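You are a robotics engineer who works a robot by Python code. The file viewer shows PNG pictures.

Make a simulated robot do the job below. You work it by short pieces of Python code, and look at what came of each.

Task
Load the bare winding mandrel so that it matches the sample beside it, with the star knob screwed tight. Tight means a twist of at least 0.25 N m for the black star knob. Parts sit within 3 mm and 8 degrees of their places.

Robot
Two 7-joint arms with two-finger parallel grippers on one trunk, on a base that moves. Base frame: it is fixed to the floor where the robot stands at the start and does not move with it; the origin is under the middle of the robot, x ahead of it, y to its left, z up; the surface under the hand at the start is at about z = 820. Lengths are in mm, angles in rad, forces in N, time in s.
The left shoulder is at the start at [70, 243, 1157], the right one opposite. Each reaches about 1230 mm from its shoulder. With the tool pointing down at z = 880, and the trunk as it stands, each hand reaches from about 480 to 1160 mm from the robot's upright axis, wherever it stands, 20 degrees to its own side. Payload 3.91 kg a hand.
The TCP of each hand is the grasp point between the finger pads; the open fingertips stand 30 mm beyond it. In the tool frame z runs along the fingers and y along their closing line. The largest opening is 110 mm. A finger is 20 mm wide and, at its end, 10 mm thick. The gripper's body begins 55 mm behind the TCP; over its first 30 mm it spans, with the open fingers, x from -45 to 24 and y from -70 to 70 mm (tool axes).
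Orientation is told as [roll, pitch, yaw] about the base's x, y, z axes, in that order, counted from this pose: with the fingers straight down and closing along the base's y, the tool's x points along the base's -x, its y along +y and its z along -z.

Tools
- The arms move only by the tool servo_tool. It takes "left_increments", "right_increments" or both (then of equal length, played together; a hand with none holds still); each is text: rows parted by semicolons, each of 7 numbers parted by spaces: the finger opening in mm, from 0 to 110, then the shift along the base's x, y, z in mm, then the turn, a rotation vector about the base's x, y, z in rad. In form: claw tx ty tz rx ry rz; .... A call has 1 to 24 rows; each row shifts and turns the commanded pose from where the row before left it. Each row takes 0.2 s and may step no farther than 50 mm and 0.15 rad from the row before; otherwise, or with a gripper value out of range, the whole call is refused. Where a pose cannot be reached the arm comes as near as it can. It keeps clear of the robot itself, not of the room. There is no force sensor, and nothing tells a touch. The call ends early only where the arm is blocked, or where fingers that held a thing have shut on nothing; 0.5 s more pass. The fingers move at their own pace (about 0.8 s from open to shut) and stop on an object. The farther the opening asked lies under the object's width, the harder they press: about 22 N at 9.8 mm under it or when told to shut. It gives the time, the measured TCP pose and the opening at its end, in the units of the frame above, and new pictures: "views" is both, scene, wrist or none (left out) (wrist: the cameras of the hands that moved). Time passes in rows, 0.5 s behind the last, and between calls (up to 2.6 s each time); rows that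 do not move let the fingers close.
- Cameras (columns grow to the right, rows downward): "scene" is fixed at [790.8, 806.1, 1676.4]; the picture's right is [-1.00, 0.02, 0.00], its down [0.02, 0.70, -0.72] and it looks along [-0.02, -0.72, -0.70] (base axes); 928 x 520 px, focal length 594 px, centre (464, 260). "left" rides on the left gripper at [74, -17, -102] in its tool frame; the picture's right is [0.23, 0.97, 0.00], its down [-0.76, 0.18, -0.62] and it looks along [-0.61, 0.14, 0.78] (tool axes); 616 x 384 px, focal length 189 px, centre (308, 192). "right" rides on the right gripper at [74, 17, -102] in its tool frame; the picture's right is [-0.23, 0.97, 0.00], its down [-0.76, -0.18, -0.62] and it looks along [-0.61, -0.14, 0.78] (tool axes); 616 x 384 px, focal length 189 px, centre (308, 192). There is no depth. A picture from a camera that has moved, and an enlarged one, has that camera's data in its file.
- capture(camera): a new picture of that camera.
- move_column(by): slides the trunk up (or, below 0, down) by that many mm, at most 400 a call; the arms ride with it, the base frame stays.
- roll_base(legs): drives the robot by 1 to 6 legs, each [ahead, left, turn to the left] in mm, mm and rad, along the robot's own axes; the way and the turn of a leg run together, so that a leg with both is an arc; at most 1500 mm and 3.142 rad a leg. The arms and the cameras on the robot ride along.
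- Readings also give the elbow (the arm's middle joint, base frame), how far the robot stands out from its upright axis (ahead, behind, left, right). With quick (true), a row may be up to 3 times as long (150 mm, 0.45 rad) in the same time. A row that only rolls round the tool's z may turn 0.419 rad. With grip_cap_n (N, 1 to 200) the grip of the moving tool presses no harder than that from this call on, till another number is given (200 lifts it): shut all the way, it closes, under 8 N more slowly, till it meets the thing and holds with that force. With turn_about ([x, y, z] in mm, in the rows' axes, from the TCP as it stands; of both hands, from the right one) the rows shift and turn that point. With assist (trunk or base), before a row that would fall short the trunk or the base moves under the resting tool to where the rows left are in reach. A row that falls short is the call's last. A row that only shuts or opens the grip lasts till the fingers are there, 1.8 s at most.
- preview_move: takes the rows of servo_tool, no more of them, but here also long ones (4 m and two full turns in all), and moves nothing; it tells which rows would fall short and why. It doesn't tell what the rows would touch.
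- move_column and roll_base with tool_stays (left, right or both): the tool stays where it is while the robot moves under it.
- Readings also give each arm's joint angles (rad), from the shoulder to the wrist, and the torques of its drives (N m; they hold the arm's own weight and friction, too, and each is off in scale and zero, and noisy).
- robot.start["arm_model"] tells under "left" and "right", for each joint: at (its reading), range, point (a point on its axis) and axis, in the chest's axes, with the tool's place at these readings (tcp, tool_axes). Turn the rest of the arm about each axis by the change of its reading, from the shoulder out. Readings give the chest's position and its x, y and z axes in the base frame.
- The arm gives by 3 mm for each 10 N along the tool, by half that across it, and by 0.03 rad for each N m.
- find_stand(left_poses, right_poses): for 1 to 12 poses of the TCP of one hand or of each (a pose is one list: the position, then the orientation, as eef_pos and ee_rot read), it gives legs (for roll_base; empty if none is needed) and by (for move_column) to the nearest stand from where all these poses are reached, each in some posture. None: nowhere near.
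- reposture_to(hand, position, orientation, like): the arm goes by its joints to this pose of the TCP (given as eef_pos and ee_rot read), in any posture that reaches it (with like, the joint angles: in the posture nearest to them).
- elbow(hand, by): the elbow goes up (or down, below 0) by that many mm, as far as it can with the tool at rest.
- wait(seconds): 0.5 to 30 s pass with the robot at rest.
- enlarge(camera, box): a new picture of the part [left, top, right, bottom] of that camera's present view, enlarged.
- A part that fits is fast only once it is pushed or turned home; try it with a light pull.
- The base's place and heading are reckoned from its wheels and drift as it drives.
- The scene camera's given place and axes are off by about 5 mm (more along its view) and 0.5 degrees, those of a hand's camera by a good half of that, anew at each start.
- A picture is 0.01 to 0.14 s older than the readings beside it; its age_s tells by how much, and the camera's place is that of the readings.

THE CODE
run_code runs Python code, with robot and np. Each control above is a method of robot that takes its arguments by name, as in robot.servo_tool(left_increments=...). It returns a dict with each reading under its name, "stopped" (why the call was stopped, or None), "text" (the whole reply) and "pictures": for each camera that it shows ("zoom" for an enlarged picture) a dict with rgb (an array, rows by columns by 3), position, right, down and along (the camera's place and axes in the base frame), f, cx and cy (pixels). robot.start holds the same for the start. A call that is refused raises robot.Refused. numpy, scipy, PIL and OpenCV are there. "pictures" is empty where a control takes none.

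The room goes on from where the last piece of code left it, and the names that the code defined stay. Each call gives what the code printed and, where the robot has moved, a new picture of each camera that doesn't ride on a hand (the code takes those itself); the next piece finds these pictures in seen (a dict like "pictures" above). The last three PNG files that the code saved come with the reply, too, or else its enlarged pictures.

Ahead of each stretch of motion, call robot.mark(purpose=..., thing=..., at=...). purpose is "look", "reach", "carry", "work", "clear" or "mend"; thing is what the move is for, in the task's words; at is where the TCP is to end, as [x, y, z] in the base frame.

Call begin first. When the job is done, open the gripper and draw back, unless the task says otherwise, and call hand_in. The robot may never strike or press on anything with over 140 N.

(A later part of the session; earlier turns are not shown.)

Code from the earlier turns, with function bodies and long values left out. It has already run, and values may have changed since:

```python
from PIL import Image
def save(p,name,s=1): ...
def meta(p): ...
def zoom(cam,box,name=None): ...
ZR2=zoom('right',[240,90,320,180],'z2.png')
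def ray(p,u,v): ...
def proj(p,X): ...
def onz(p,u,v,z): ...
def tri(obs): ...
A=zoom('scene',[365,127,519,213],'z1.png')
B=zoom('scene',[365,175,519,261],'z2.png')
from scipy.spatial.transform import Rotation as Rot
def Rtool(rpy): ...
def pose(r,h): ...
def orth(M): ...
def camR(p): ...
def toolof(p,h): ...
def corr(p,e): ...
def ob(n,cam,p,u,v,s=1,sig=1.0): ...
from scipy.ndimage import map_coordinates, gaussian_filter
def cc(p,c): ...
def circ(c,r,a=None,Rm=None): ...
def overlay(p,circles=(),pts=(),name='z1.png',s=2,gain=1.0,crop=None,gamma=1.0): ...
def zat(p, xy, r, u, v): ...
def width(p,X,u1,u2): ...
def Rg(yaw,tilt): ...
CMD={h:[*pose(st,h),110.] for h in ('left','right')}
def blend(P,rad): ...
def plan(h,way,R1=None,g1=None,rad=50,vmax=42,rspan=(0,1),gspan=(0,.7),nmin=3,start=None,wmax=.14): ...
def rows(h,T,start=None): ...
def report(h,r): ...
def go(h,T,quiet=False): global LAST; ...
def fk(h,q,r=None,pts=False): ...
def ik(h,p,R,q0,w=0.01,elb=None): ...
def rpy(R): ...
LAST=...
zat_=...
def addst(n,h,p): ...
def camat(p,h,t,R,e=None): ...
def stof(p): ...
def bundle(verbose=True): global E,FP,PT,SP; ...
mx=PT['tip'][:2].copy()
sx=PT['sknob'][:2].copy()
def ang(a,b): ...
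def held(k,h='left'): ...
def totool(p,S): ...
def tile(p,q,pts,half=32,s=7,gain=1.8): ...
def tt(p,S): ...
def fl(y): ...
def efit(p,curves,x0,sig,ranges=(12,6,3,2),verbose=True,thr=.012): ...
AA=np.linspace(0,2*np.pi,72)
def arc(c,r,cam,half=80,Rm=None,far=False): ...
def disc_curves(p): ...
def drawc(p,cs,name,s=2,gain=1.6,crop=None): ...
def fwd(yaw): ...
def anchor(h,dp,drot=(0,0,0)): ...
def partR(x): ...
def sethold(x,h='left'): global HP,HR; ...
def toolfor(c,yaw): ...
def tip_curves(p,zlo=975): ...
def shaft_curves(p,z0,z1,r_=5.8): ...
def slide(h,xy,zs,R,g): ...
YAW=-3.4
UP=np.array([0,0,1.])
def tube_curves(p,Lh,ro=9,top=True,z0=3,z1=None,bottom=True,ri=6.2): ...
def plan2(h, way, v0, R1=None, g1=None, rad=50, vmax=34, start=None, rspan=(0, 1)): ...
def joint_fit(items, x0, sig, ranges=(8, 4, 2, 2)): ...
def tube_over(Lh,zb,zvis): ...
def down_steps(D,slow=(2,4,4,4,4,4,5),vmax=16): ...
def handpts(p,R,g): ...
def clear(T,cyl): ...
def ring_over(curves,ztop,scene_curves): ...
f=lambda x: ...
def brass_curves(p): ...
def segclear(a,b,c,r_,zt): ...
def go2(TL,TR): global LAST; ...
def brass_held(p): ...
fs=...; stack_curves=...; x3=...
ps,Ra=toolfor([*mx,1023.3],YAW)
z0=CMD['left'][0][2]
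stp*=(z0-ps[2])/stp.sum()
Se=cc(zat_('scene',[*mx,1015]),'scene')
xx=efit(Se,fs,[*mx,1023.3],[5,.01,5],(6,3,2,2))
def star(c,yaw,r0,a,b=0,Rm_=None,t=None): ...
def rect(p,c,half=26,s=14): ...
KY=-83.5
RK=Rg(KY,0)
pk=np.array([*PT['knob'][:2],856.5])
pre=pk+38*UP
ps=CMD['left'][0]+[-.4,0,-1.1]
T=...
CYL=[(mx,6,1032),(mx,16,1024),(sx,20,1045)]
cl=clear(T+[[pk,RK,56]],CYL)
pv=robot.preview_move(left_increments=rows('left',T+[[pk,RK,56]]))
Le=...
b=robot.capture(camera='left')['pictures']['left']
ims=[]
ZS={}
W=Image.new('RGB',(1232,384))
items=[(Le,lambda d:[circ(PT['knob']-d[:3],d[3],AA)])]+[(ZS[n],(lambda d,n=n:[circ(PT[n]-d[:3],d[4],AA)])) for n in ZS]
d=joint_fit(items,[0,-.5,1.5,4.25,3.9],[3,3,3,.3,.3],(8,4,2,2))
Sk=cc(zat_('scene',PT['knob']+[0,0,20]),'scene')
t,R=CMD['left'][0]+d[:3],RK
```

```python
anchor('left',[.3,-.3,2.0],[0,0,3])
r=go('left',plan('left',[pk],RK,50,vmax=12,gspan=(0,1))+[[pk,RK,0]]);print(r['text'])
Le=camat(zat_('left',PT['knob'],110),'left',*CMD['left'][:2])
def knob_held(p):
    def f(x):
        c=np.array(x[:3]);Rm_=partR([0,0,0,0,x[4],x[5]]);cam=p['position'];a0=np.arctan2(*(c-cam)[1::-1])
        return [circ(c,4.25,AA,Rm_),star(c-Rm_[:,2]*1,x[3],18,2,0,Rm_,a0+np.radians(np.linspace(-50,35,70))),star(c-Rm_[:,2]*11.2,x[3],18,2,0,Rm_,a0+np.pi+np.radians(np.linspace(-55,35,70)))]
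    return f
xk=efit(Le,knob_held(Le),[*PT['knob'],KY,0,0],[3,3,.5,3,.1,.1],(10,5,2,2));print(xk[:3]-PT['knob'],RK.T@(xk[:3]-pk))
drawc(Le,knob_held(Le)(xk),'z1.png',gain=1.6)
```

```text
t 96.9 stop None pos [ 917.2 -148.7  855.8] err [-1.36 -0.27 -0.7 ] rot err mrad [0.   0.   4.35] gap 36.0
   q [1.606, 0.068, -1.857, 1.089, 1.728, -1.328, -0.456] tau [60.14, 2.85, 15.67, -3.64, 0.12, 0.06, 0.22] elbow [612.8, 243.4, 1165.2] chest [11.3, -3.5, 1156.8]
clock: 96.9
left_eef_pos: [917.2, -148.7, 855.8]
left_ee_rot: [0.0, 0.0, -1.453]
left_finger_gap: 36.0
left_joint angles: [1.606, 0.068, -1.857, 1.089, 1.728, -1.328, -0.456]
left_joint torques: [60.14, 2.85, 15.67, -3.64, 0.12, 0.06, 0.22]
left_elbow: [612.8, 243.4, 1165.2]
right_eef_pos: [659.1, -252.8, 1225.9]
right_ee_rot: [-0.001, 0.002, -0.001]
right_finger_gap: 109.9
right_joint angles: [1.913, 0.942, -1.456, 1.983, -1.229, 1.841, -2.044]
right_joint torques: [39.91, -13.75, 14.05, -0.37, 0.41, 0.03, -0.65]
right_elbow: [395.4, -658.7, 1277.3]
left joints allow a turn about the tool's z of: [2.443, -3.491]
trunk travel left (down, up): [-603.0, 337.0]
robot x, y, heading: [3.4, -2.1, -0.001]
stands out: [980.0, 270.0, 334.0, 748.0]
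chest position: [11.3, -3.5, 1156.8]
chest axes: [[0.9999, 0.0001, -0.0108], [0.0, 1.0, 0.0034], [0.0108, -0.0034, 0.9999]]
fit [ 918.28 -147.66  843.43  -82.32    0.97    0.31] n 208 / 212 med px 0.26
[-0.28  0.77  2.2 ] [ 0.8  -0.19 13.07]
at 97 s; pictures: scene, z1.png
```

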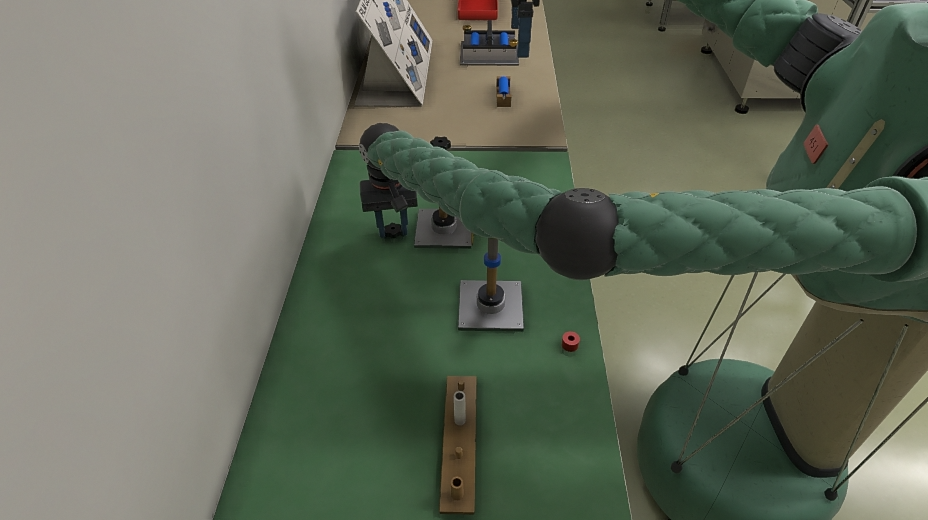

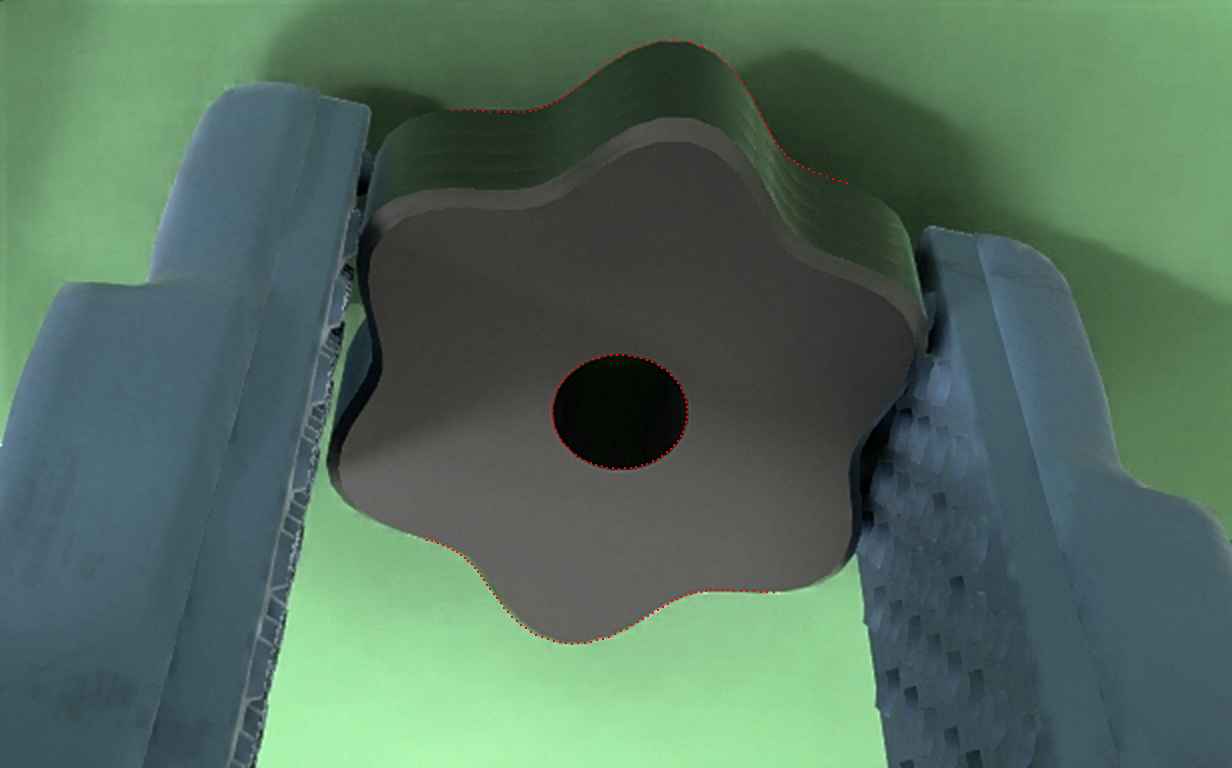

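```python
xk2=efit(Le,knob_held(Le),[*PT['knob'][:2],842.1,KY,0,0],[3,3,.01,3,.01,.01],(10,5,2,2));HK=RK.T@(xk2[:3]-pk);print(HK)
anchor('left',[-.1,0,-.8])
Y0=90.;pa=np.array([*mx,1031.1+4.5+21+HK[2]])-Rg(Y0,0)@[HK[0],HK[1],0]
p0=CMD['left'][0];Q=blend([p0,p0+225*UP,pa+[25,-25,20],pa+16*UP,pa],[80,18,16]);s=np.r_[0,np.cumsum(np.linalg.norm(np.diff(Q,axis=0),axis=1))]
v=np.array([4,12,21,28,31,32,32,32,31,30,29,28,27,26,25,23,21,19,17,14,11,8,5,2.]);u=np.cumsum(v)/v.sum()*s[-1]
w=np.array([0,.03,.07,.11]+[.148]*18+[.11,.05]);yw=KY+np.cumsum(w)/w.sum()*(Y0-KY)
T=[[np.array([np.interp(a,s,Q[:,j]) for j in range(3)]),Rg(y,0),0] for a,y in zip(u,yw)]
cl=clear([[a,b,36] for a,b,_ in T],CYL);print(*cl,sep='\n');print([q[0].round().tolist() for q in T[-8:]])
pv=robot.preview_move(left_increments=rows('left',T));print(pv['text'])
pv2=robot.preview_move(left_increments=rows('left',T[1::2]+[[pa-10*UP,Rg(y,0),0] for y in np.linspace(90,-210,11)]));print(pv2['text'])
if 'short' not in pv['text']+pv2['text'] and min(cl[2])>20:
    robot.mark(purpose='carry',thing='black star knob',at=(pa-6*UP).tolist())
    r=go('left',T);print([l for l in r['text'].split('\n') if 'allow' in l])
    Se=cc(zat_('scene',[*mx,1035]),'scene');c=CMD['left'][0]+CMD['left'][1]@HK
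    drawc(Se,[star(c,Y0+1,17.2,2),circ(c,4.25),circ([*mx,1023.3],11),circ([*mx,1014.3],16)],'z2.png',s=3,crop=[280,140,680,400],gain=1.8)
    Le=camat(zat_('left',[*mx,1010],170),'left',*CMD['left'][:2])
    drawc(Le,knob_held(Le)([*c,Y0+1,0,0])+stack_curves(Le)(np.zeros(3)),'z1.png',gain=1.4)
    Re=cc(zat_('right',[*mx,1035]),'right');drawc(Re,[circ(c,4.25),circ([*mx,1014.3],16)],'z3.png')
```

```text
fit [ 918.34 -147.78  843.02  -82.32    0.      0.  ] n 208 / 212 med px 0.38
[ 0.68 -0.15 13.48]
[179, 178, 175, 172, 171, 180, 191, 196, 195, 187, 178, 150, 122, 97, 73, 53, 38, 29, 27, 25, 24, 19, 16, 14]
[169, 168, 165, 162, 162, 172, 186, 192, 193, 187, 171, 142, 115, 90, 67, 50, 39, 36, 35, 33, 30, 23, 18, 16]
[34, 34, 31, 27, 24, 25, 36, 58, 50, 42, 42, 51, 66, 83, 102, 120, 138, 155, 169, 181, 180, 172, 166, 164]
[[766.0, 19.0, 1089.0], [754.0, 33.0, 1090.0], [742.0, 45.0, 1089.0], [733.0, 54.0, 1087.0], [725.0, 61.0, 1084.0], [723.0, 63.0, 1077.0], [723.0, 63.0, 1072.0], [723.0, 63.0, 1070.0]]
every row is in reach
every row is in reach
t 102.1 stop None pos [ 722.2   63.  1069.4] err [-1.18 -0.46 -0.68] rot err mrad [6.  0.  1.2] gap 36.0
   q [2.157, 0.527, -2.096, 1.88, 1.997, -1.251, 2.721] tau [46.0, -2.43, 16.24, -8.22, 0.2, 0.12, 0.13] elbow [483.9, 487.9, 1408.4] chest [10.5, -2.0, 1155.7]
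["left joints allow a turn about the tool's z of: [5.76, -0.524]"]
at 102 s; pictures: scene, z2.png, z1.png, z3.png
```

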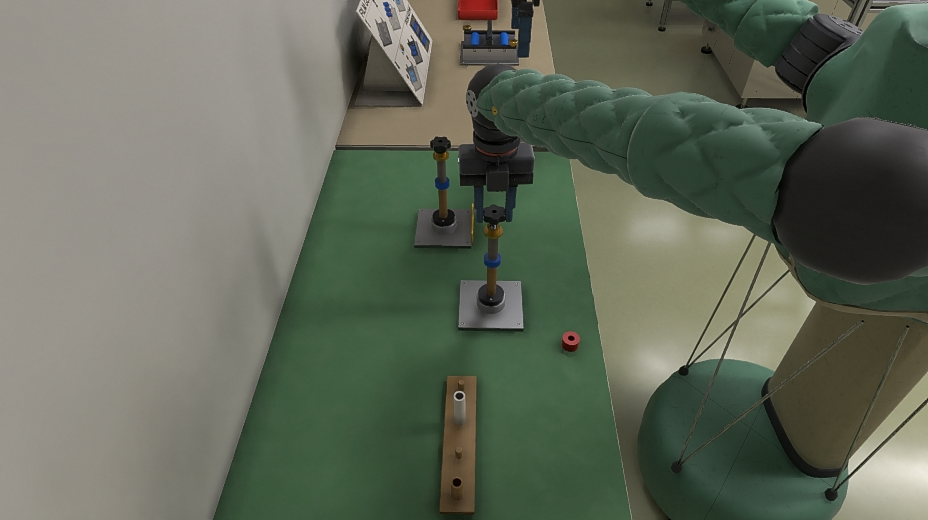

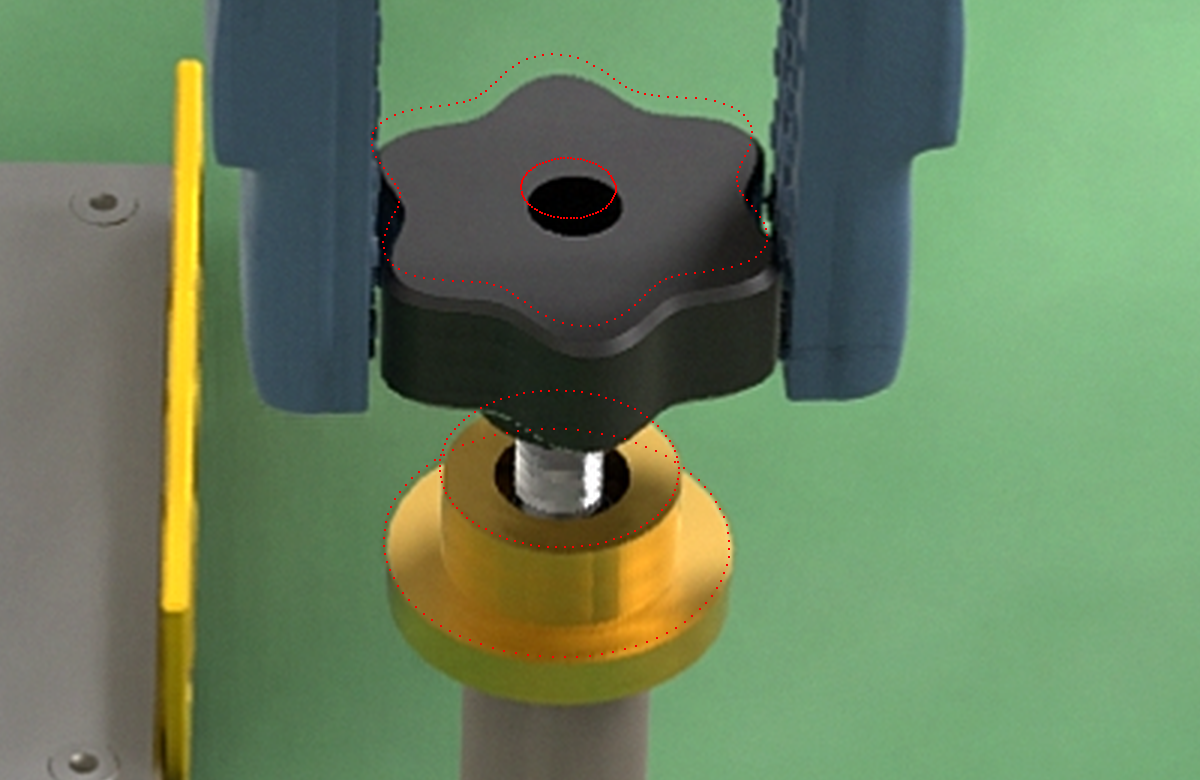

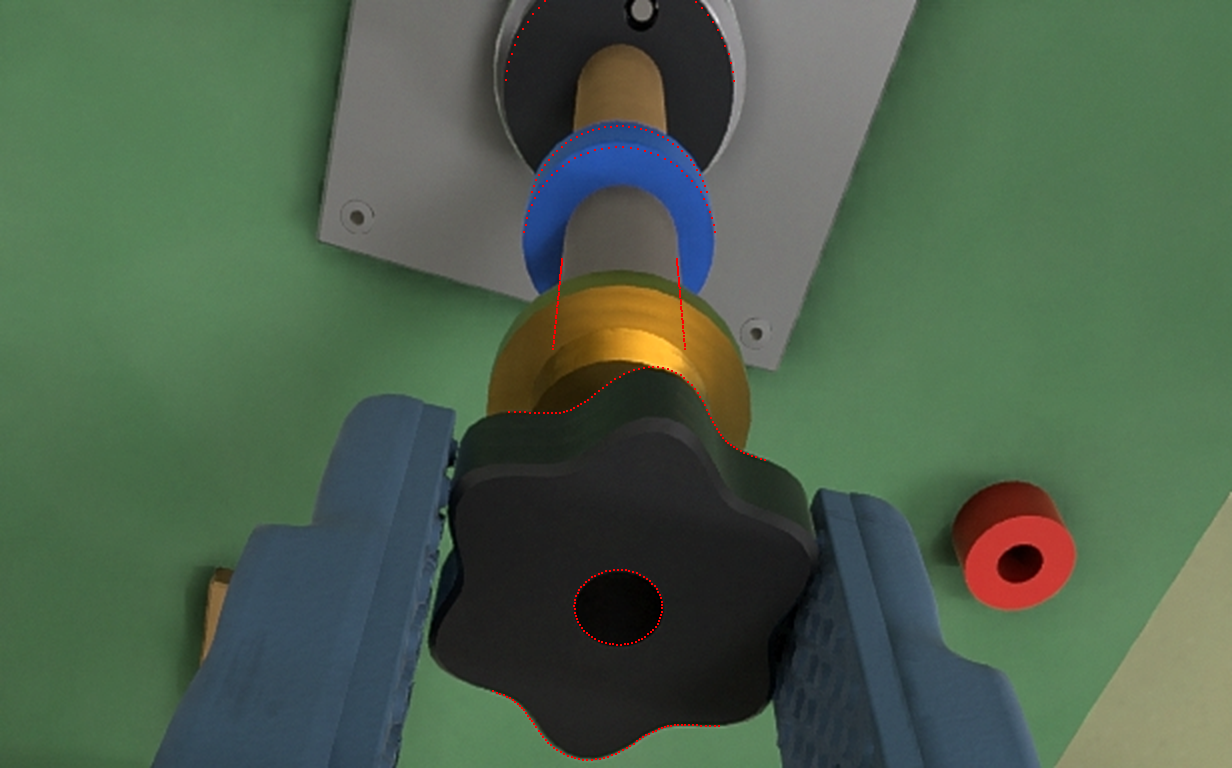

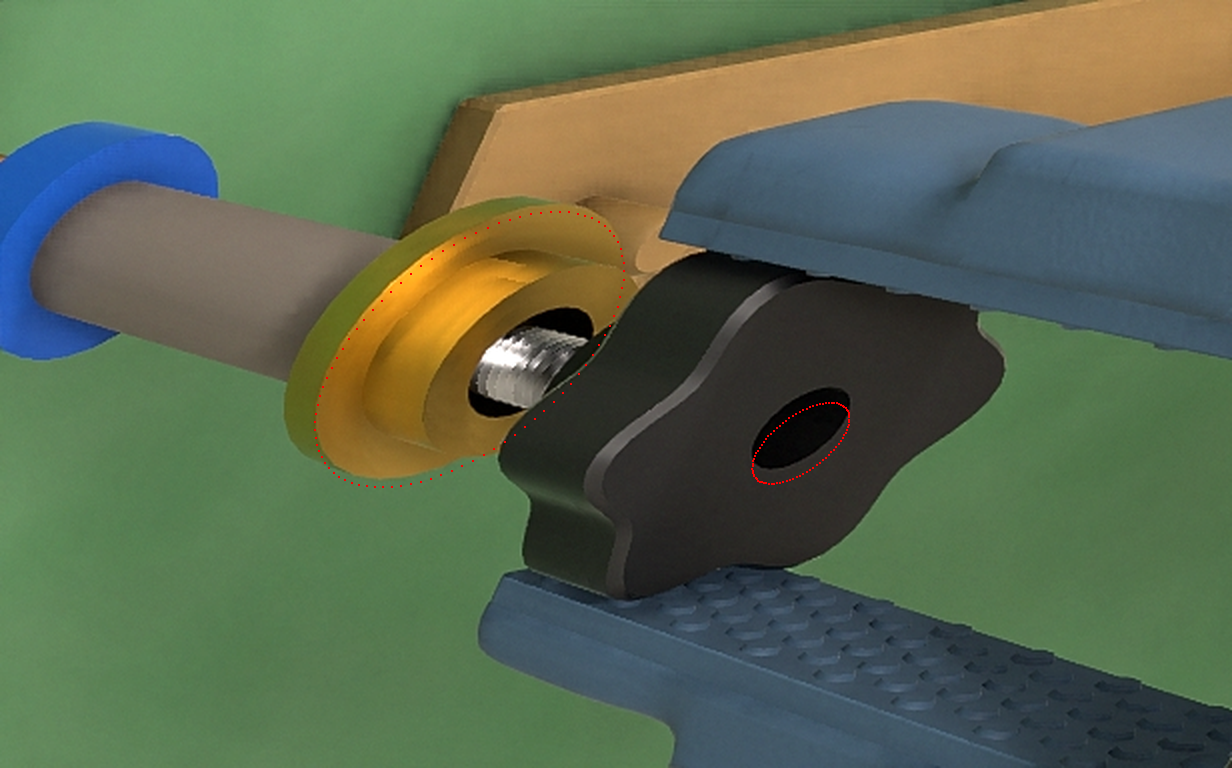

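```python
def bvis(p): return lambda c:[arc(c-9*UP,16,p['position'],95),arc(c-14*UP,16,p['position'],75),arc(np.array(c),11,p['position'],80)]
cb=efit(Se,bvis(Se),[*mx,1023.15],[3,3,.01],(4,2,2))
xth=efit(Se,shaft_curves(Se,1023.8,1026,4),mx,[3,.01],(3,2))
cr=efit(Re,bvis(Re),cb,[3,3,.01],(8,4,2,2));Re2=dict(Re);Re2['position']=Re['position']+cb-cr
# hand pose from the plate screws and the flange
def hp(d): return camat(Le,'left',CMD['left'][0]+d[:3],Rot.from_rotvec(d[3:]/1000).as_matrix()@CMD['left'][1])
def inv(d,P): return (P-CMD['left'][0]-d[:3])@Rot.from_rotvec(d[3:]/1000).as_matrix()+CMD['left'][0]
fh=lambda d:[inv(d,k) for k in bvis(Le)(cb)[:2]+[circ(PT[n],4,AA) for n in('s2','s3')]+stack_curves(Le)(np.zeros(3))[:2]]
d=efit(Le,fh,[-.5,0,-1,4,0,0],[2,2,2,4,4,4],(5,3,2,2));Le2=hp(d)
hole=lambda c:[circ(c,4.25,AA)]
ck=joint_fit([(Se,hole),(Re2,hole)],c+[-.5,0,-2],[5,5,5],(6,3,2,2))
ck2=joint_fit([(Se,hole),(Re2,hole),(Le2,hole)],ck,[5,5,5],(4,2,2))
print(ck-[*mx,0],ck2-[*mx,0],'in tool',CMD['left'][1].T@(inv(d,ck2)-CMD['left'][0]))
ks=lambda p:(lambda x:knob_held(p)(x))
xk3=joint_fit([(Se,knob_held(Se)),(Re2,knob_held(Re2)),(Le2,knob_held(Le2))],[*ck2,91,0,0],[5,5,5,3,2,2],(4,2,2))
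```

```text
fit [ 723.32   63.51 1023.15] n 120 / 120 med px 0.14
fit [723.59  62.79] n 80 / 80 med px 0.12
fit [ 722.48   62.52 1023.15] n 116 / 120 med px 0.24
fit [-0.38  1.84 -1.33 -7.49  0.97 -1.24] n 243 / 304 med px 0.26
fit [ 723.03   64.02 1055.54] [(72, 0.13), (72, 0.15)]
fit [ 723.05   64.1  1055.56] [(72, 0.12), (72, 0.23), (72, 1.16)]
[  -0.5     1.23 1055.54] [  -0.47    1.31 1055.56] in tool [ 1.1  -0.07 13.21]
fit [ 723.14   64.43 1055.5    91.38   -1.14    0.17] [(212, 0.52), (198, 1.21), (212, 0.26)]
at 102 s; pictures: none, as the robot has not moved
```

```python
def calib(h,names,pose0,sig,extra=None):
    b=robot.capture(camera=h)['pictures'][h];t,R=toolof(b,h);print(h,'cam pose',t-pose0[0],1000*Rot.from_matrix(R@pose0[1].T).as_rotvec())
    Z={n:camat(zat_(h,PT[n],102,b),h,*pose0) for n in names}
    iv=lambda d,P:(P-pose0[0]-d[:3])@Rot.from_rotvec(d[3:6]/1000).as_matrix()+pose0[0]
    return Z,iv
ZLs,ivl=calib('left',['s2','s3','pin1'],CMD['left'][:2],None)
ZRs,ivr=calib('right',['s1','s2','s3','s4','sknob','t4'],pose(LAST,'right'),None)
W=Image.new('RGB',(1350,900))
for i,(n,p) in enumerate(list(ZLs.items())+list(ZRs.items())):
    W.paste(tile(p,PT[n],[(circ(PT[n],4.25 if n=='sknob' else 4),'red'),(circ(PT[n],1.5),'red')],half=25,s=6,gain=1.4),(300*(i%3),300*(i//3)))
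W.crop((0,0,900,900)).save('z1.png')
for n,p in list(ZLs.items())+list(ZRs.items()):
    u=proj(p,PT[n]);print(n,u,(u-np.floor(u-25))*6)
```

```text
left cam pose [-0.77  1.66  0.12] [ 7.92  0.53 -0.84]
right cam pose [-0.27  0.84 -1.54] [-0.17 -1.19  1.84]
s2 [309.38 208.45] [152.3  152.68]
s3 [310.52 208.31] [153.11 151.85]
pin1 [311.58 211.87] [153.45 155.23]
s1 [309.19 194.39] [151.11 152.33]
s2 [311.35 191.43] [152.11 152.58]
s3 [314.31 192.13] [151.87 150.78]
s4 [313.51 191.9 ] [153.08 155.38]
sknob [313.53 191.69] [153.18 154.13]
t4 [315.83 192.6 ] [154.96 153.59]
at 102 s; pictures: z1.png
```

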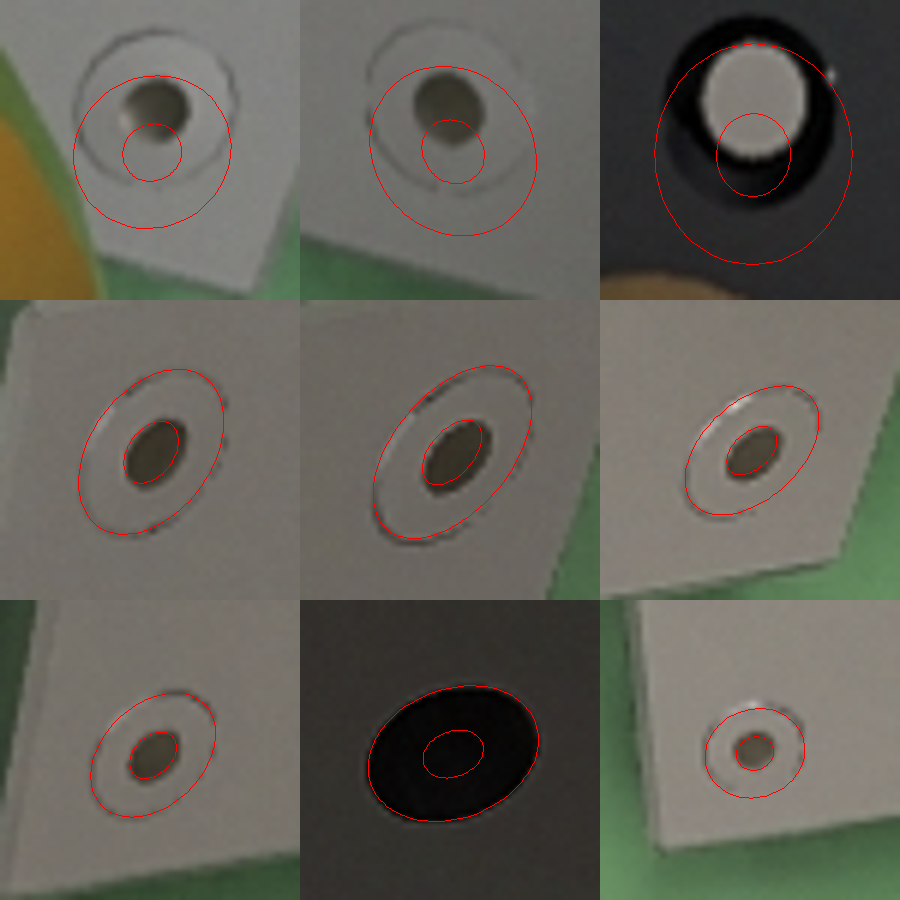

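```python
dr=joint_fit([(p,(lambda d,n=n:[ivr(d,circ(PT[n],4.25 if n=='sknob' else 1.65,AA))])) for n,p in ZRs.items()],np.zeros(6),[1,1,1,2,2,2],(2,2,2))
pR=pose(LAST,'right');Re3=camat(Re,'right',pR[0]+dr[:3],Rot.from_rotvec(dr[3:]/1000).as_matrix()@pR[1])
cb=joint_fit([(Se,bvis(Se)),(Re3,bvis(Re3))],cb,[3,3,3],(4,2,2))
ck=joint_fit([(Se,hole),(Re3,hole)],ck,[5,5,5],(6,3,2,2))
dl=joint_fit([(ZLs[n],(lambda d,n=n:[ivl(d,circ(PT[n],2.0 if n=='pin1' else 1.65,AA))])) for n in ZLs]+[(Le,lambda d:[ivl(d,k) for k in bvis(Le)(cb)[:2]])],[-.5,1,-1,7,0,0],[1,1,1,2,2,2],(4,2,2))
inT=CMD['left'][1].T@(ivl(dl,ck)-CMD['left'][0]);print('knob',ck-[*mx,0],'brass',cb-[*mx,0],'in tool',inT)
if np.linalg.norm(ck[:2]-mx)<2:
    anchor('left',dl[:3],dl[3:]);HK=CMD['left'][1].T@(ck-CMD['left'][0])
    def knobpose(ztop,yaw): R=Rg(yaw,0);return np.array([*mx,ztop])-R@HK,R
    T=[[*knobpose(z,Y0),0] for z in (1055.0,1054.0,1052.7,1051.4,1050.3,1049.5)]
    r=go('left',T)
    def knobz(z0,name='z2.png',yaw=None):
        Se=cc(zat_('scene',[*mx,1035]),'scene');c=efit(Se,hole,[*mx,z0],[2,.01,9],(10,5,2,2))
        drawc(Se,hole(c)+([star(c,yaw,17.2,2)] if yaw is not None else []),name,s=3,crop=[300,130,640,400],gain=1.8);return c,Se
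    c,Se=knobz(1050.5,yaw=Y0+1)
    Re=camat(zat_('right',[*mx,1035]),'right',pR[0]+dr[:3],Rot.from_rotvec(dr[3:]/1000).as_matrix()@pR[1]);drawc(Re,[circ(c,4.25),circ(cb-9*UP,16)],'z3.png')
```

```text
fit [-0.3  -0.07 -0.09 -0.5  -1.43  1.4 ] [(72, 0.13), (72, 0.12), (72, 0.12), (72, 0.12), (72, 0.13), (72, 0.11)]
fit [ 723.34   63.08 1022.78] [(120, 0.14), (118, 0.15)]
fit [ 723.07   63.76 1055.35] [(72, 0.13), (72, 0.23)]
fit [-0.35  0.3  -0.9   8.42  0.57 -2.1 ] [(72, 0.27), (72, 0.15), (72, 0.26), (79, 0.15)]
knob [  -0.45    0.97 1055.35] brass [  -0.18    0.29 1022.78] in tool [ 0.11 -0.05 13.83]
t 103.6 stop None pos [ 723.6   62.4 1064. ] err [ 0.13 -0.5   0.67] rot err mrad [ 3.    2.   -0.79] gap 36.0
   q [2.149, 0.525, -2.096, 1.878, 1.991, -1.246, 2.723] tau [45.11, -3.41, 17.03, -7.14, 0.16, 1.12, 0.19] elbow [486.7, 488.1, 1406.1] chest [9.5, -1.1, 1155.6]
fit [ 723.6    62.79 1050.19] n 72 / 72 med px 0.25
at 104 s; pictures: scene, z2.png, z3.png
```

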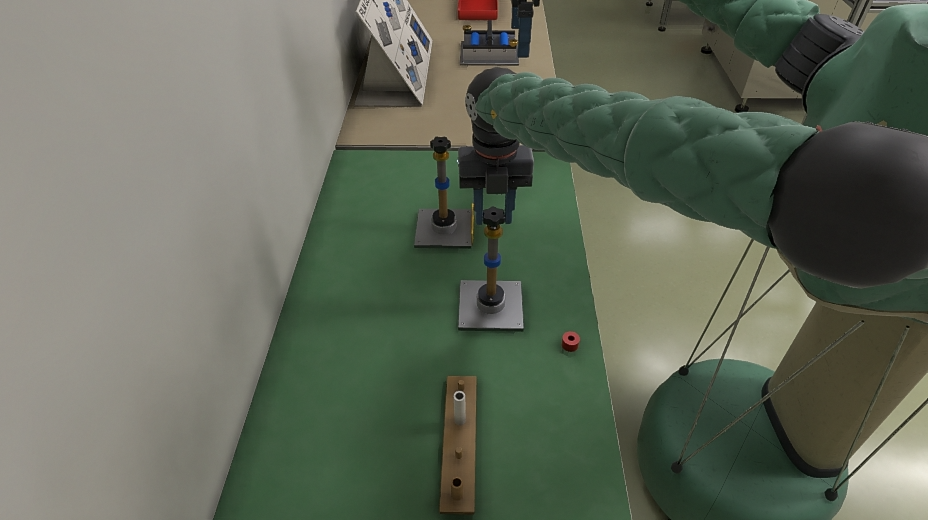

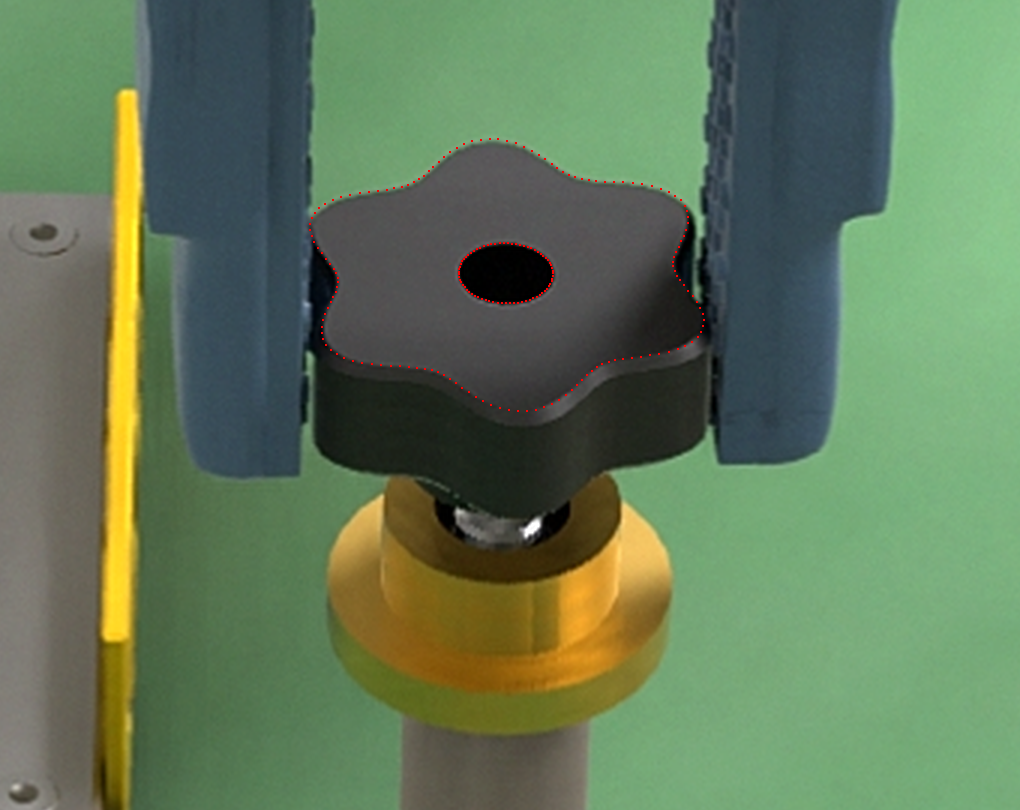

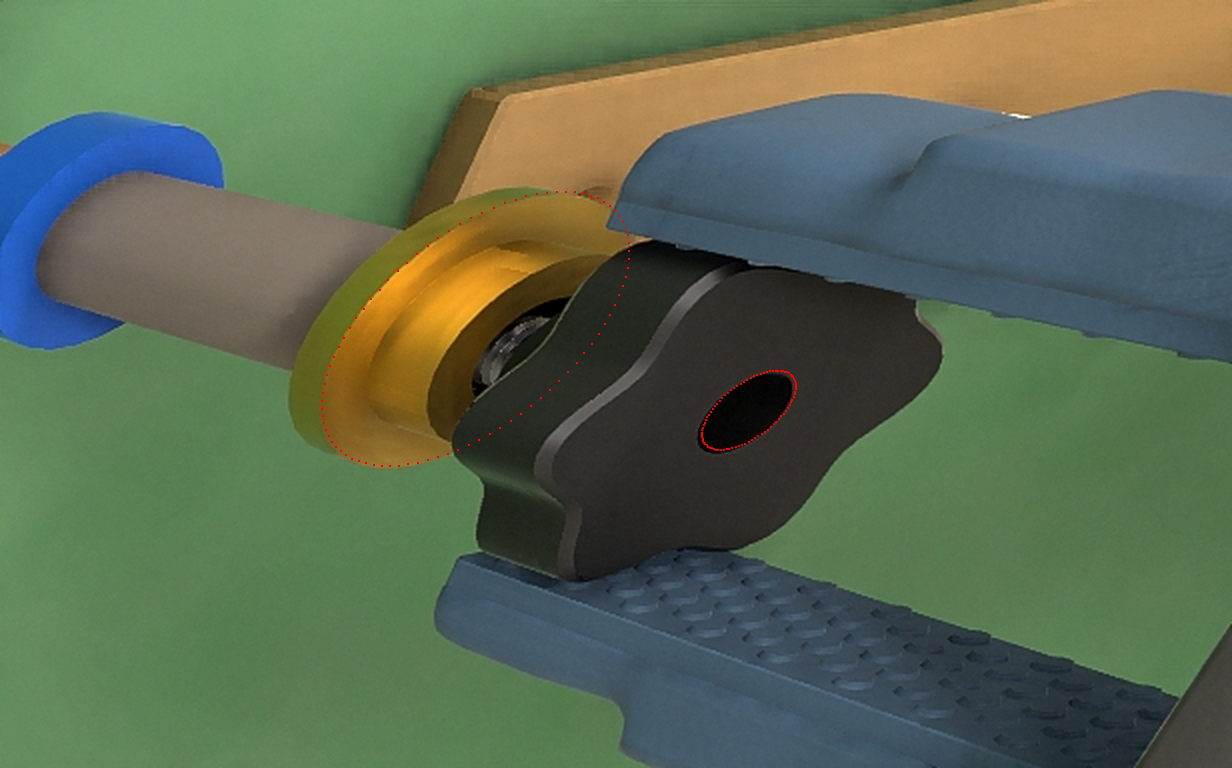

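```python
WS=np.array([.2,.36]+[.412]*10+[.36,.2]);WS=np.cumsum(WS)/WS.sum()
def stroke(z0,z1,y0,y1,g,ws=WS): return [[*knobpose(z0+(z1-z0)*u,y0+(y1-y0)*u),g] for u in ws]
robot.mark(purpose='work',thing='black star knob',at=knobpose(1047.7,-210)[0].tolist())
try:
    r=go('left',stroke(1049.5,1047.7,90,-210,0))
    c,Se=knobz(1049,yaw=-209)
    Le=camat(zat_('left',[*mx,1035],140),'left',*CMD['left'][:2]);cc_=CMD['left'][0]+CMD['left'][1]@HK
    xk=efit(Le,knob_held(Le),[*cc_,-209,0,0],[3,3,.5,3,.1,.1],(10,5,2,2));print(CMD['left'][1].T@(xk[:3]-CMD['left'][0]));drawc(Le,knob_held(Le)(xk),'z1.png')
except robot.Refused as ex: print(ex)
```

```text
t 106.9 stop None pos [ 723.5   63.  1064.1] err [0.1  0.2  2.57] rot err mrad [-1.14 -3.96 -4.99] gap 36.0
   q [1.801, 0.62, -1.658, 1.881, 1.752, -1.553, -2.419] tau [47.45, -1.61, 19.18, -3.95, -0.05, 0.83, 0.29] elbow [520.3, 524.2, 1259.7] chest [9.7, -0.9, 1156.0]
fit [ 723.49   62.79 1049.14] n 49 / 72 med px 0.23
fit [ 724.08   62.62 1048.22 -208.74   -0.03   -0.74] n 212 / 212 med px 0.24
[ 0.68 -0.19 13.31]
at 107 s; pictures: scene, z2.png, z1.png
```

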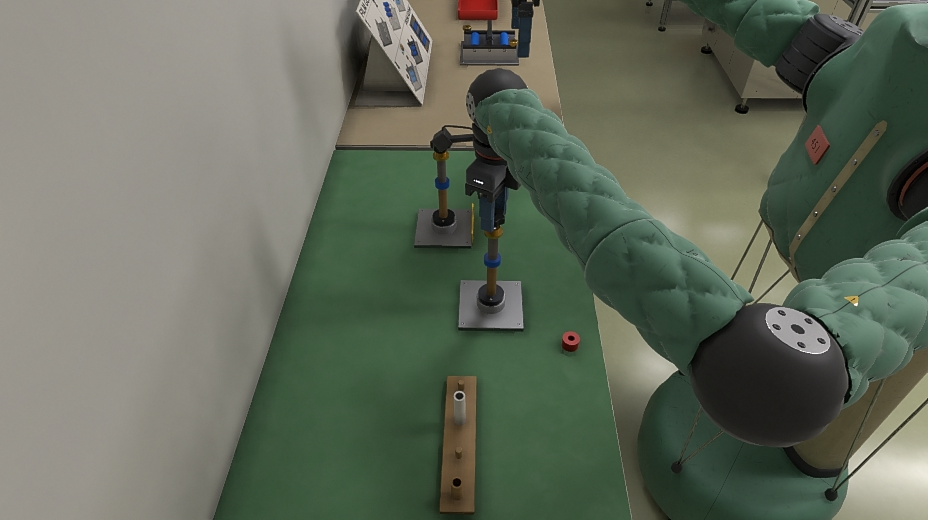

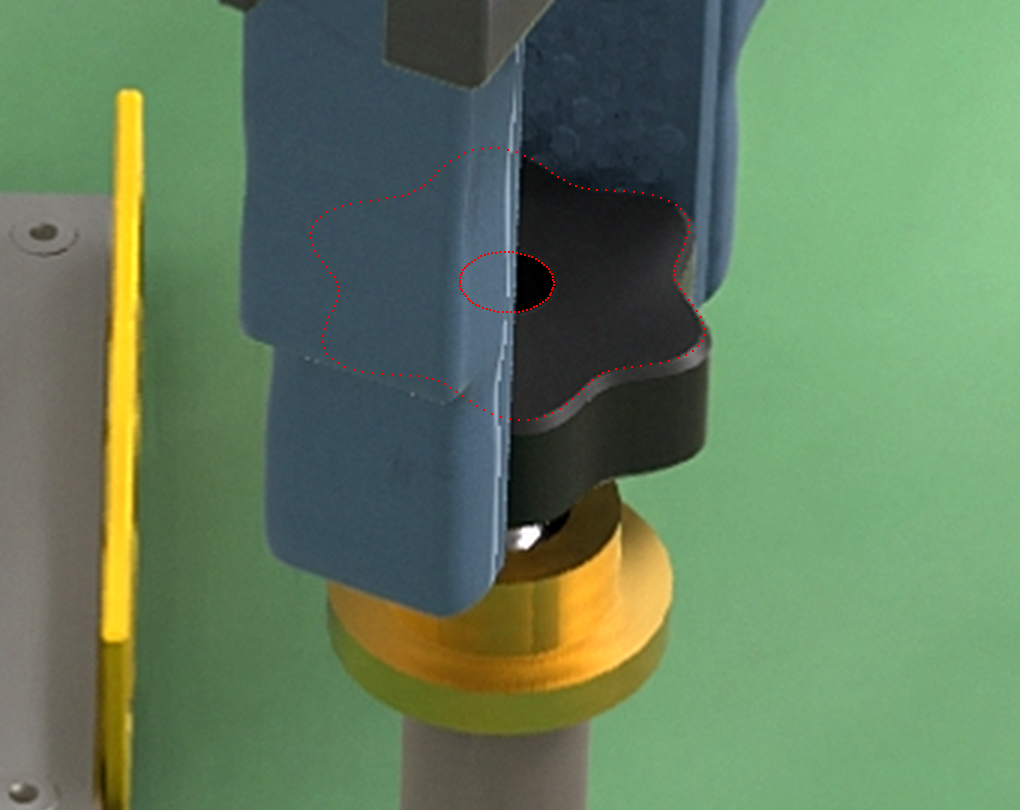

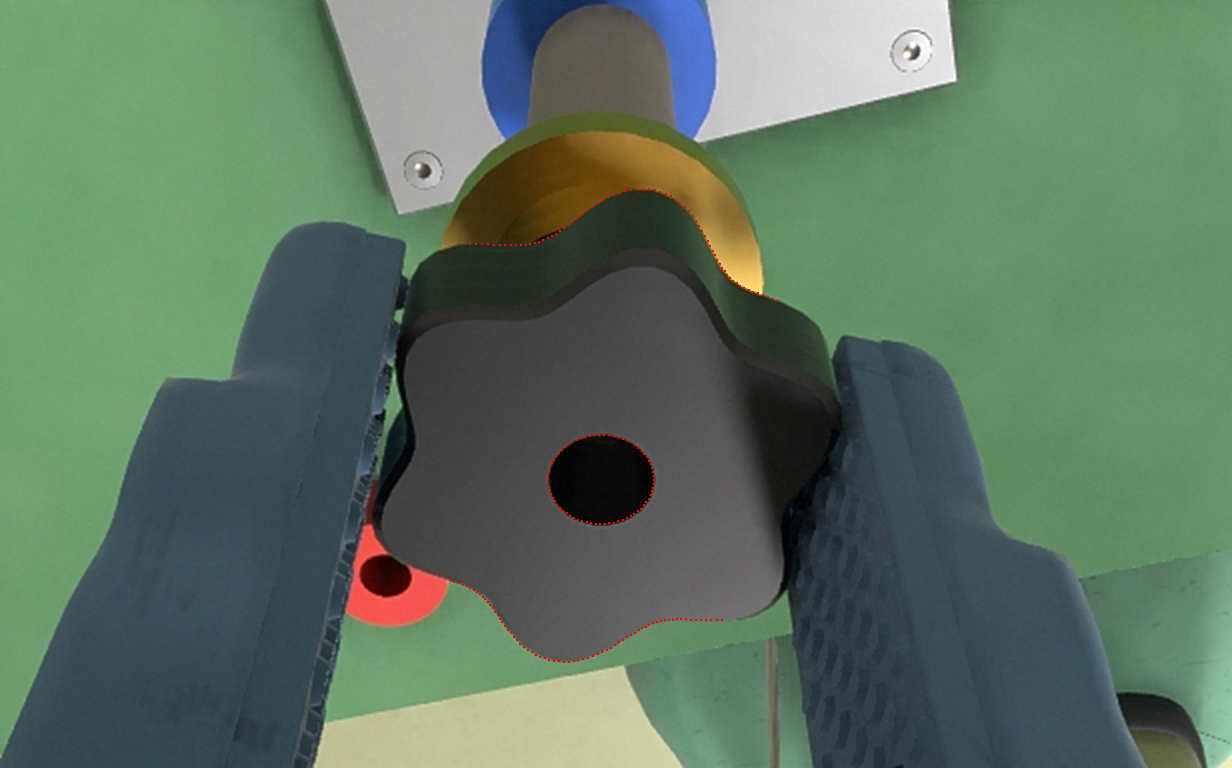

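```python
HK=np.array([0,0,13.8])
def regrip(zk,y0=-210,y1=90,ws=WS):
    zc=CMD['left'][0][2]-HK[2]
    T=[[CMD['left'][0],CMD['left'][1],52]]+stroke(zc,zk,y0,y1,52,ws)
    T.append([T[-1][0],T[-1][1],0]);return go('left',T)
def inhand(yaw,name='z1.png'):
    Le=camat(zat_('left',[*mx,1035],140),'left',*CMD['left'][:2]);cc_=CMD['left'][0]+CMD['left'][1]@HK
    xk=efit(Le,knob_held(Le),[*cc_,yaw,0,0],[3,3,2,5,.1,.1],(14,7,3,2,2),False);print('in hand',CMD['left'][1].T@(xk[:3]-CMD['left'][0]),'yaw',round(xk[3]-yaw,2));drawc(Le,knob_held(Le)(xk),name);return xk
robot.mark(purpose='work',thing='black star knob',at=knobpose(1048,-210)[0].tolist())
r=regrip(1048.6);c,Se=knobz(1049.1,'z3.png',91);inhand(90)
if not r['stopped'] and abs(r['left_finger_gap']-36)<1 and abs(c[2]-1049.1)<.6:
    r=go('left',stroke(1048.6,1047.4,90,-210,0));c,Se=knobz(1048.1,yaw=-209);inhand(-210)
```

```text
t 111.5 stop None pos [ 724.3   62.3 1063.7] err [ 0.78 -0.49  1.3 ] rot err mrad [-5.01  5.99  2.19] gap 36.0
   q [2.135, 0.532, -2.084, 1.876, 1.988, -1.25, 2.726] tau [45.19, -2.37, 16.0, -10.1, -0.44, 0.43, 0.11] elbow [488.3, 488.9, 1399.6] chest [11.5, -1.2, 1157.6]
fit [ 723.62   62.79 1049.14] n 72 / 72 med px 0.24
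in hand [ 0.55 -0.14 13.92] yaw 1.08
t 114.7 stop None pos [ 723.2   63.  1062.9] err [-0.32  0.21  1.7 ] rot err mrad [-0.77 -5.33 -0.99] gap 36.0
   q [1.791, 0.621, -1.646, 1.883, 1.745, -1.56, -2.412] tau [46.82, 0.6, 17.83, -4.64, -0.24, 0.18, 0.16] elbow [522.4, 526.7, 1257.6] chest [10.5, -1.9, 1157.3]
fit [ 723.5    62.79 1048.06] n 50 / 72 med px 0.22
in hand [ 0.62 -0.18 13.96] yaw 1.28
at 115 s; pictures: scene, z3.png, z2.png, z1.png
```

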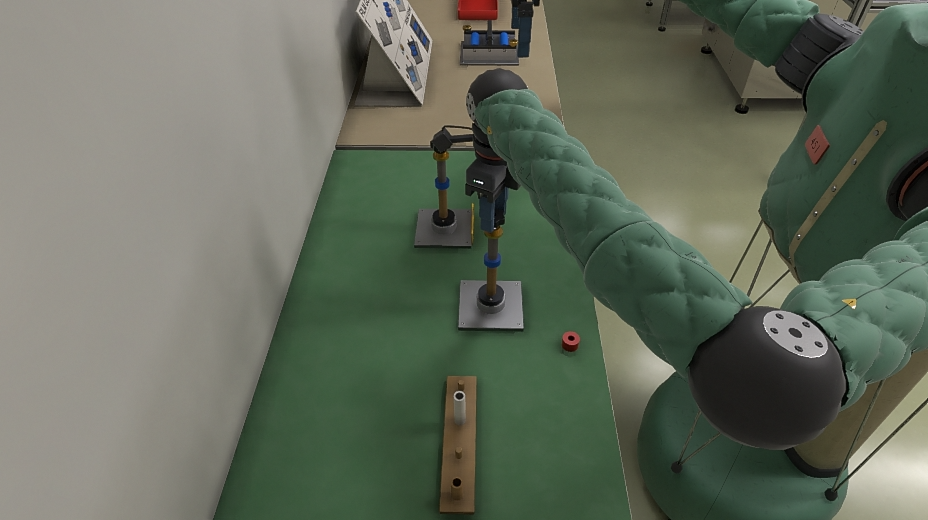

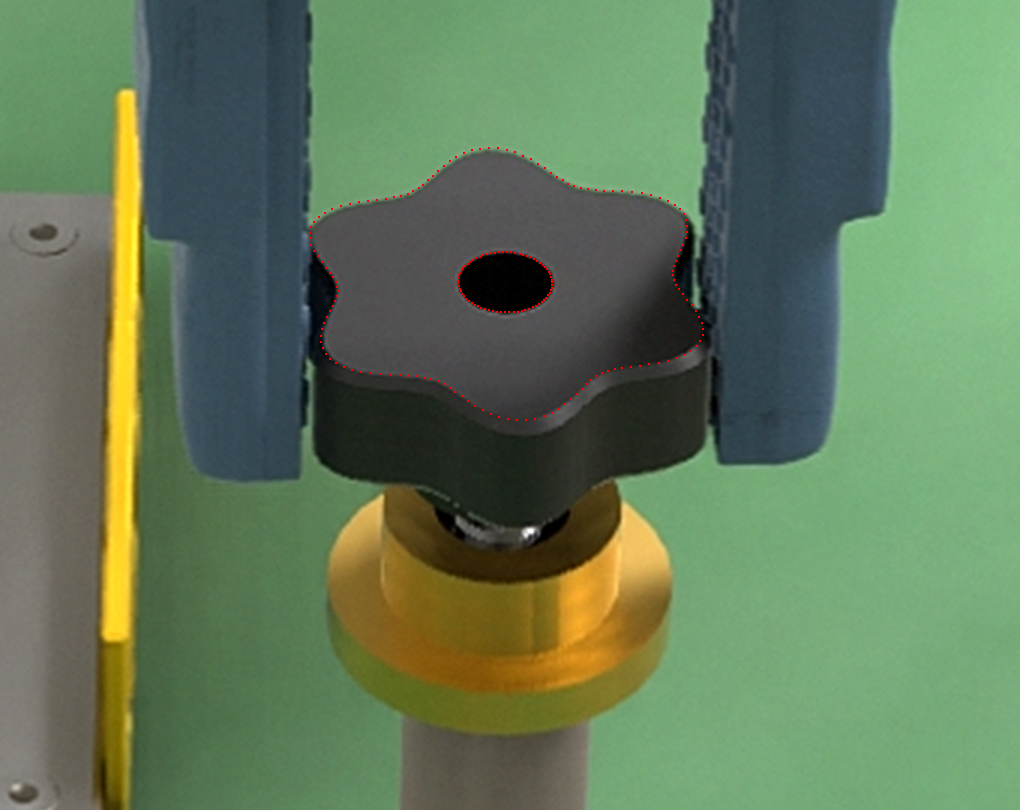

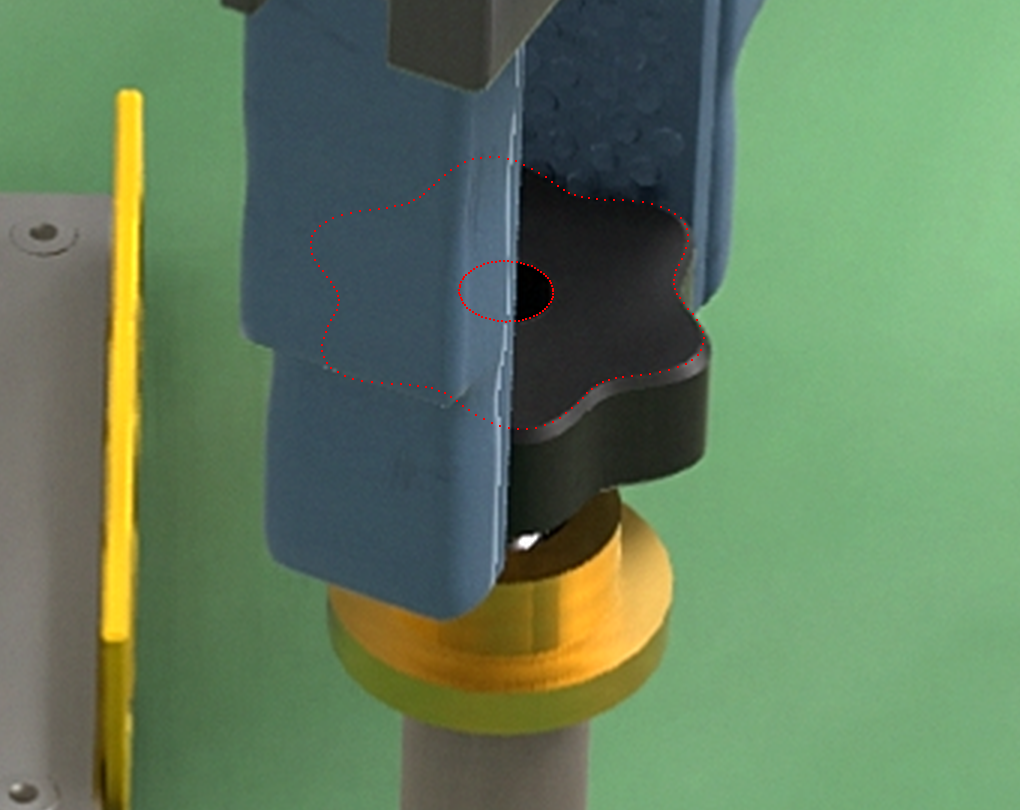

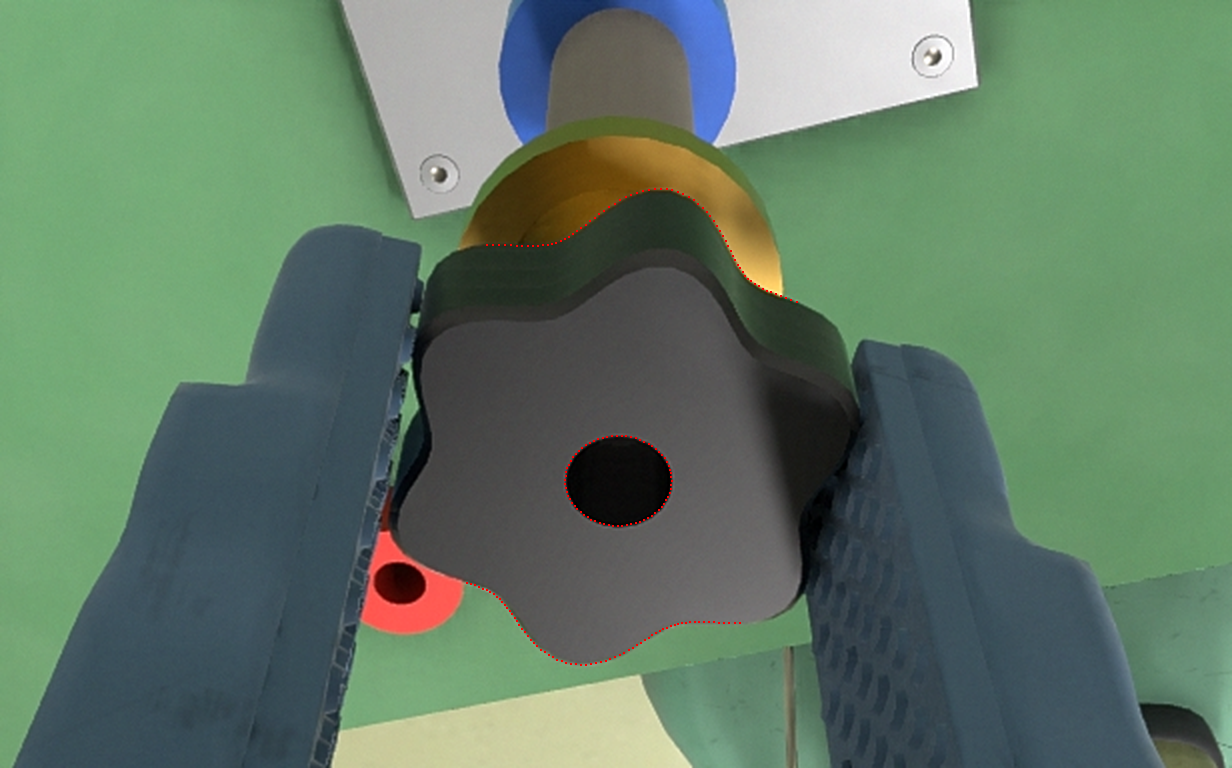

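```python
Ac=cc(A,'scene')
sb=efit(Ac,lambda c:bvis(Ac)(c)[:2],[*sx,1023],[3,.01,3],(4,2,2));sk=efit(Ac,hole,PT['sknob'],[3,.01,3],(4,2,2));print('knob height',sk[2]-sb[2],'seat expected',cb[2]+sk[2]-sb[2])
zk=c[2]
for k in range(2):
    robot.mark(purpose='work',thing='black star knob',at=knobpose(zk-1.04,-210)[0].tolist())
    r=regrip(zk-.6)
    if r['stopped'] or abs(r['left_finger_gap']-36)>1: break
    r=go('left',stroke(zk-.6,zk-1.7,90,-210,0));c,Se=knobz(zk-1.04,yaw=-209);inhand(-210)
    if r['stopped'] or abs(c[2]-(zk-1.04))>.3: break
    zk=c[2]
```

```text
fit [ 810.54 -162.65 1023.64] n 78 / 80 med px 0.24
fit [ 810.5  -162.65 1044.64] n 72 / 72 med px 0.13
knob height 21.000402651517902 seat expected 1043.7773053499532
t 119.4 stop None pos [ 723.2   62.4 1061.5] err [-0.32 -0.39  0.24] rot err mrad [-3.   1.   1.2] gap 36.0
   q [2.128, 0.536, -2.075, 1.881, 1.976, -1.253, 2.731] tau [47.44, -1.31, 17.22, -8.36, -0.14, 0.52, 0.19] elbow [488.8, 490.4, 1397.7] chest [10.4, -1.4, 1157.2]
t 122.5 stop None pos [ 724.3   62.5 1059.6] err [ 0.78 -0.29 -0.56] rot err mrad [-5.47 -1.46 -3.  ] gap 36.0
   q [1.785, 0.623, -1.646, 1.883, 1.742, -1.557, -2.414] tau [47.53, 0.8, 17.8, -4.64, -0.15, -0.09, 0.22] elbow [518.4, 528.8, 1251.6] chest [10.4, -1.5, 1157.1]
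fit [ 723.58   62.79 1047.01] n 46 / 72 med px 0.31
in hand [ 0.39 -0.18 12.77] yaw 1.65
t 126.9 stop None pos [ 724.    62.8 1060. ] err [ 0.48  0.01 -0.21] rot err mrad [-2.   1.   3.2] gap 36.0
   q [2.128, 0.536, -2.075, 1.881, 1.974, -1.255, 2.735] tau [46.7, -1.87, 16.71, -9.55, -0.24, 0.24, 0.2] elbow [486.9, 491.4, 1397.7] chest [10.5, -2.0, 1156.5]
t 130.2 stop None pos [ 723.8   62.7 1059.1] err [ 0.28 -0.09 -0.01] rot err mrad [-0.64 -3.1  -4.99] gap 36.0
   q [1.791, 0.621, -1.653, 1.885, 1.742, -1.553, -2.416] tau [46.88, -0.45, 18.16, -4.17, 0.09, 0.38, 0.24] elbow [521.8, 529.3, 1256.1] chest [11.1, -1.9, 1157.2]
fit [ 723.42   62.79 1045.98] n 48 / 72 med px 0.24
in hand [ 0.95 -0.18 13.32] yaw 1.84
at 130 s; pictures: scene, z2.png, z1.png
```

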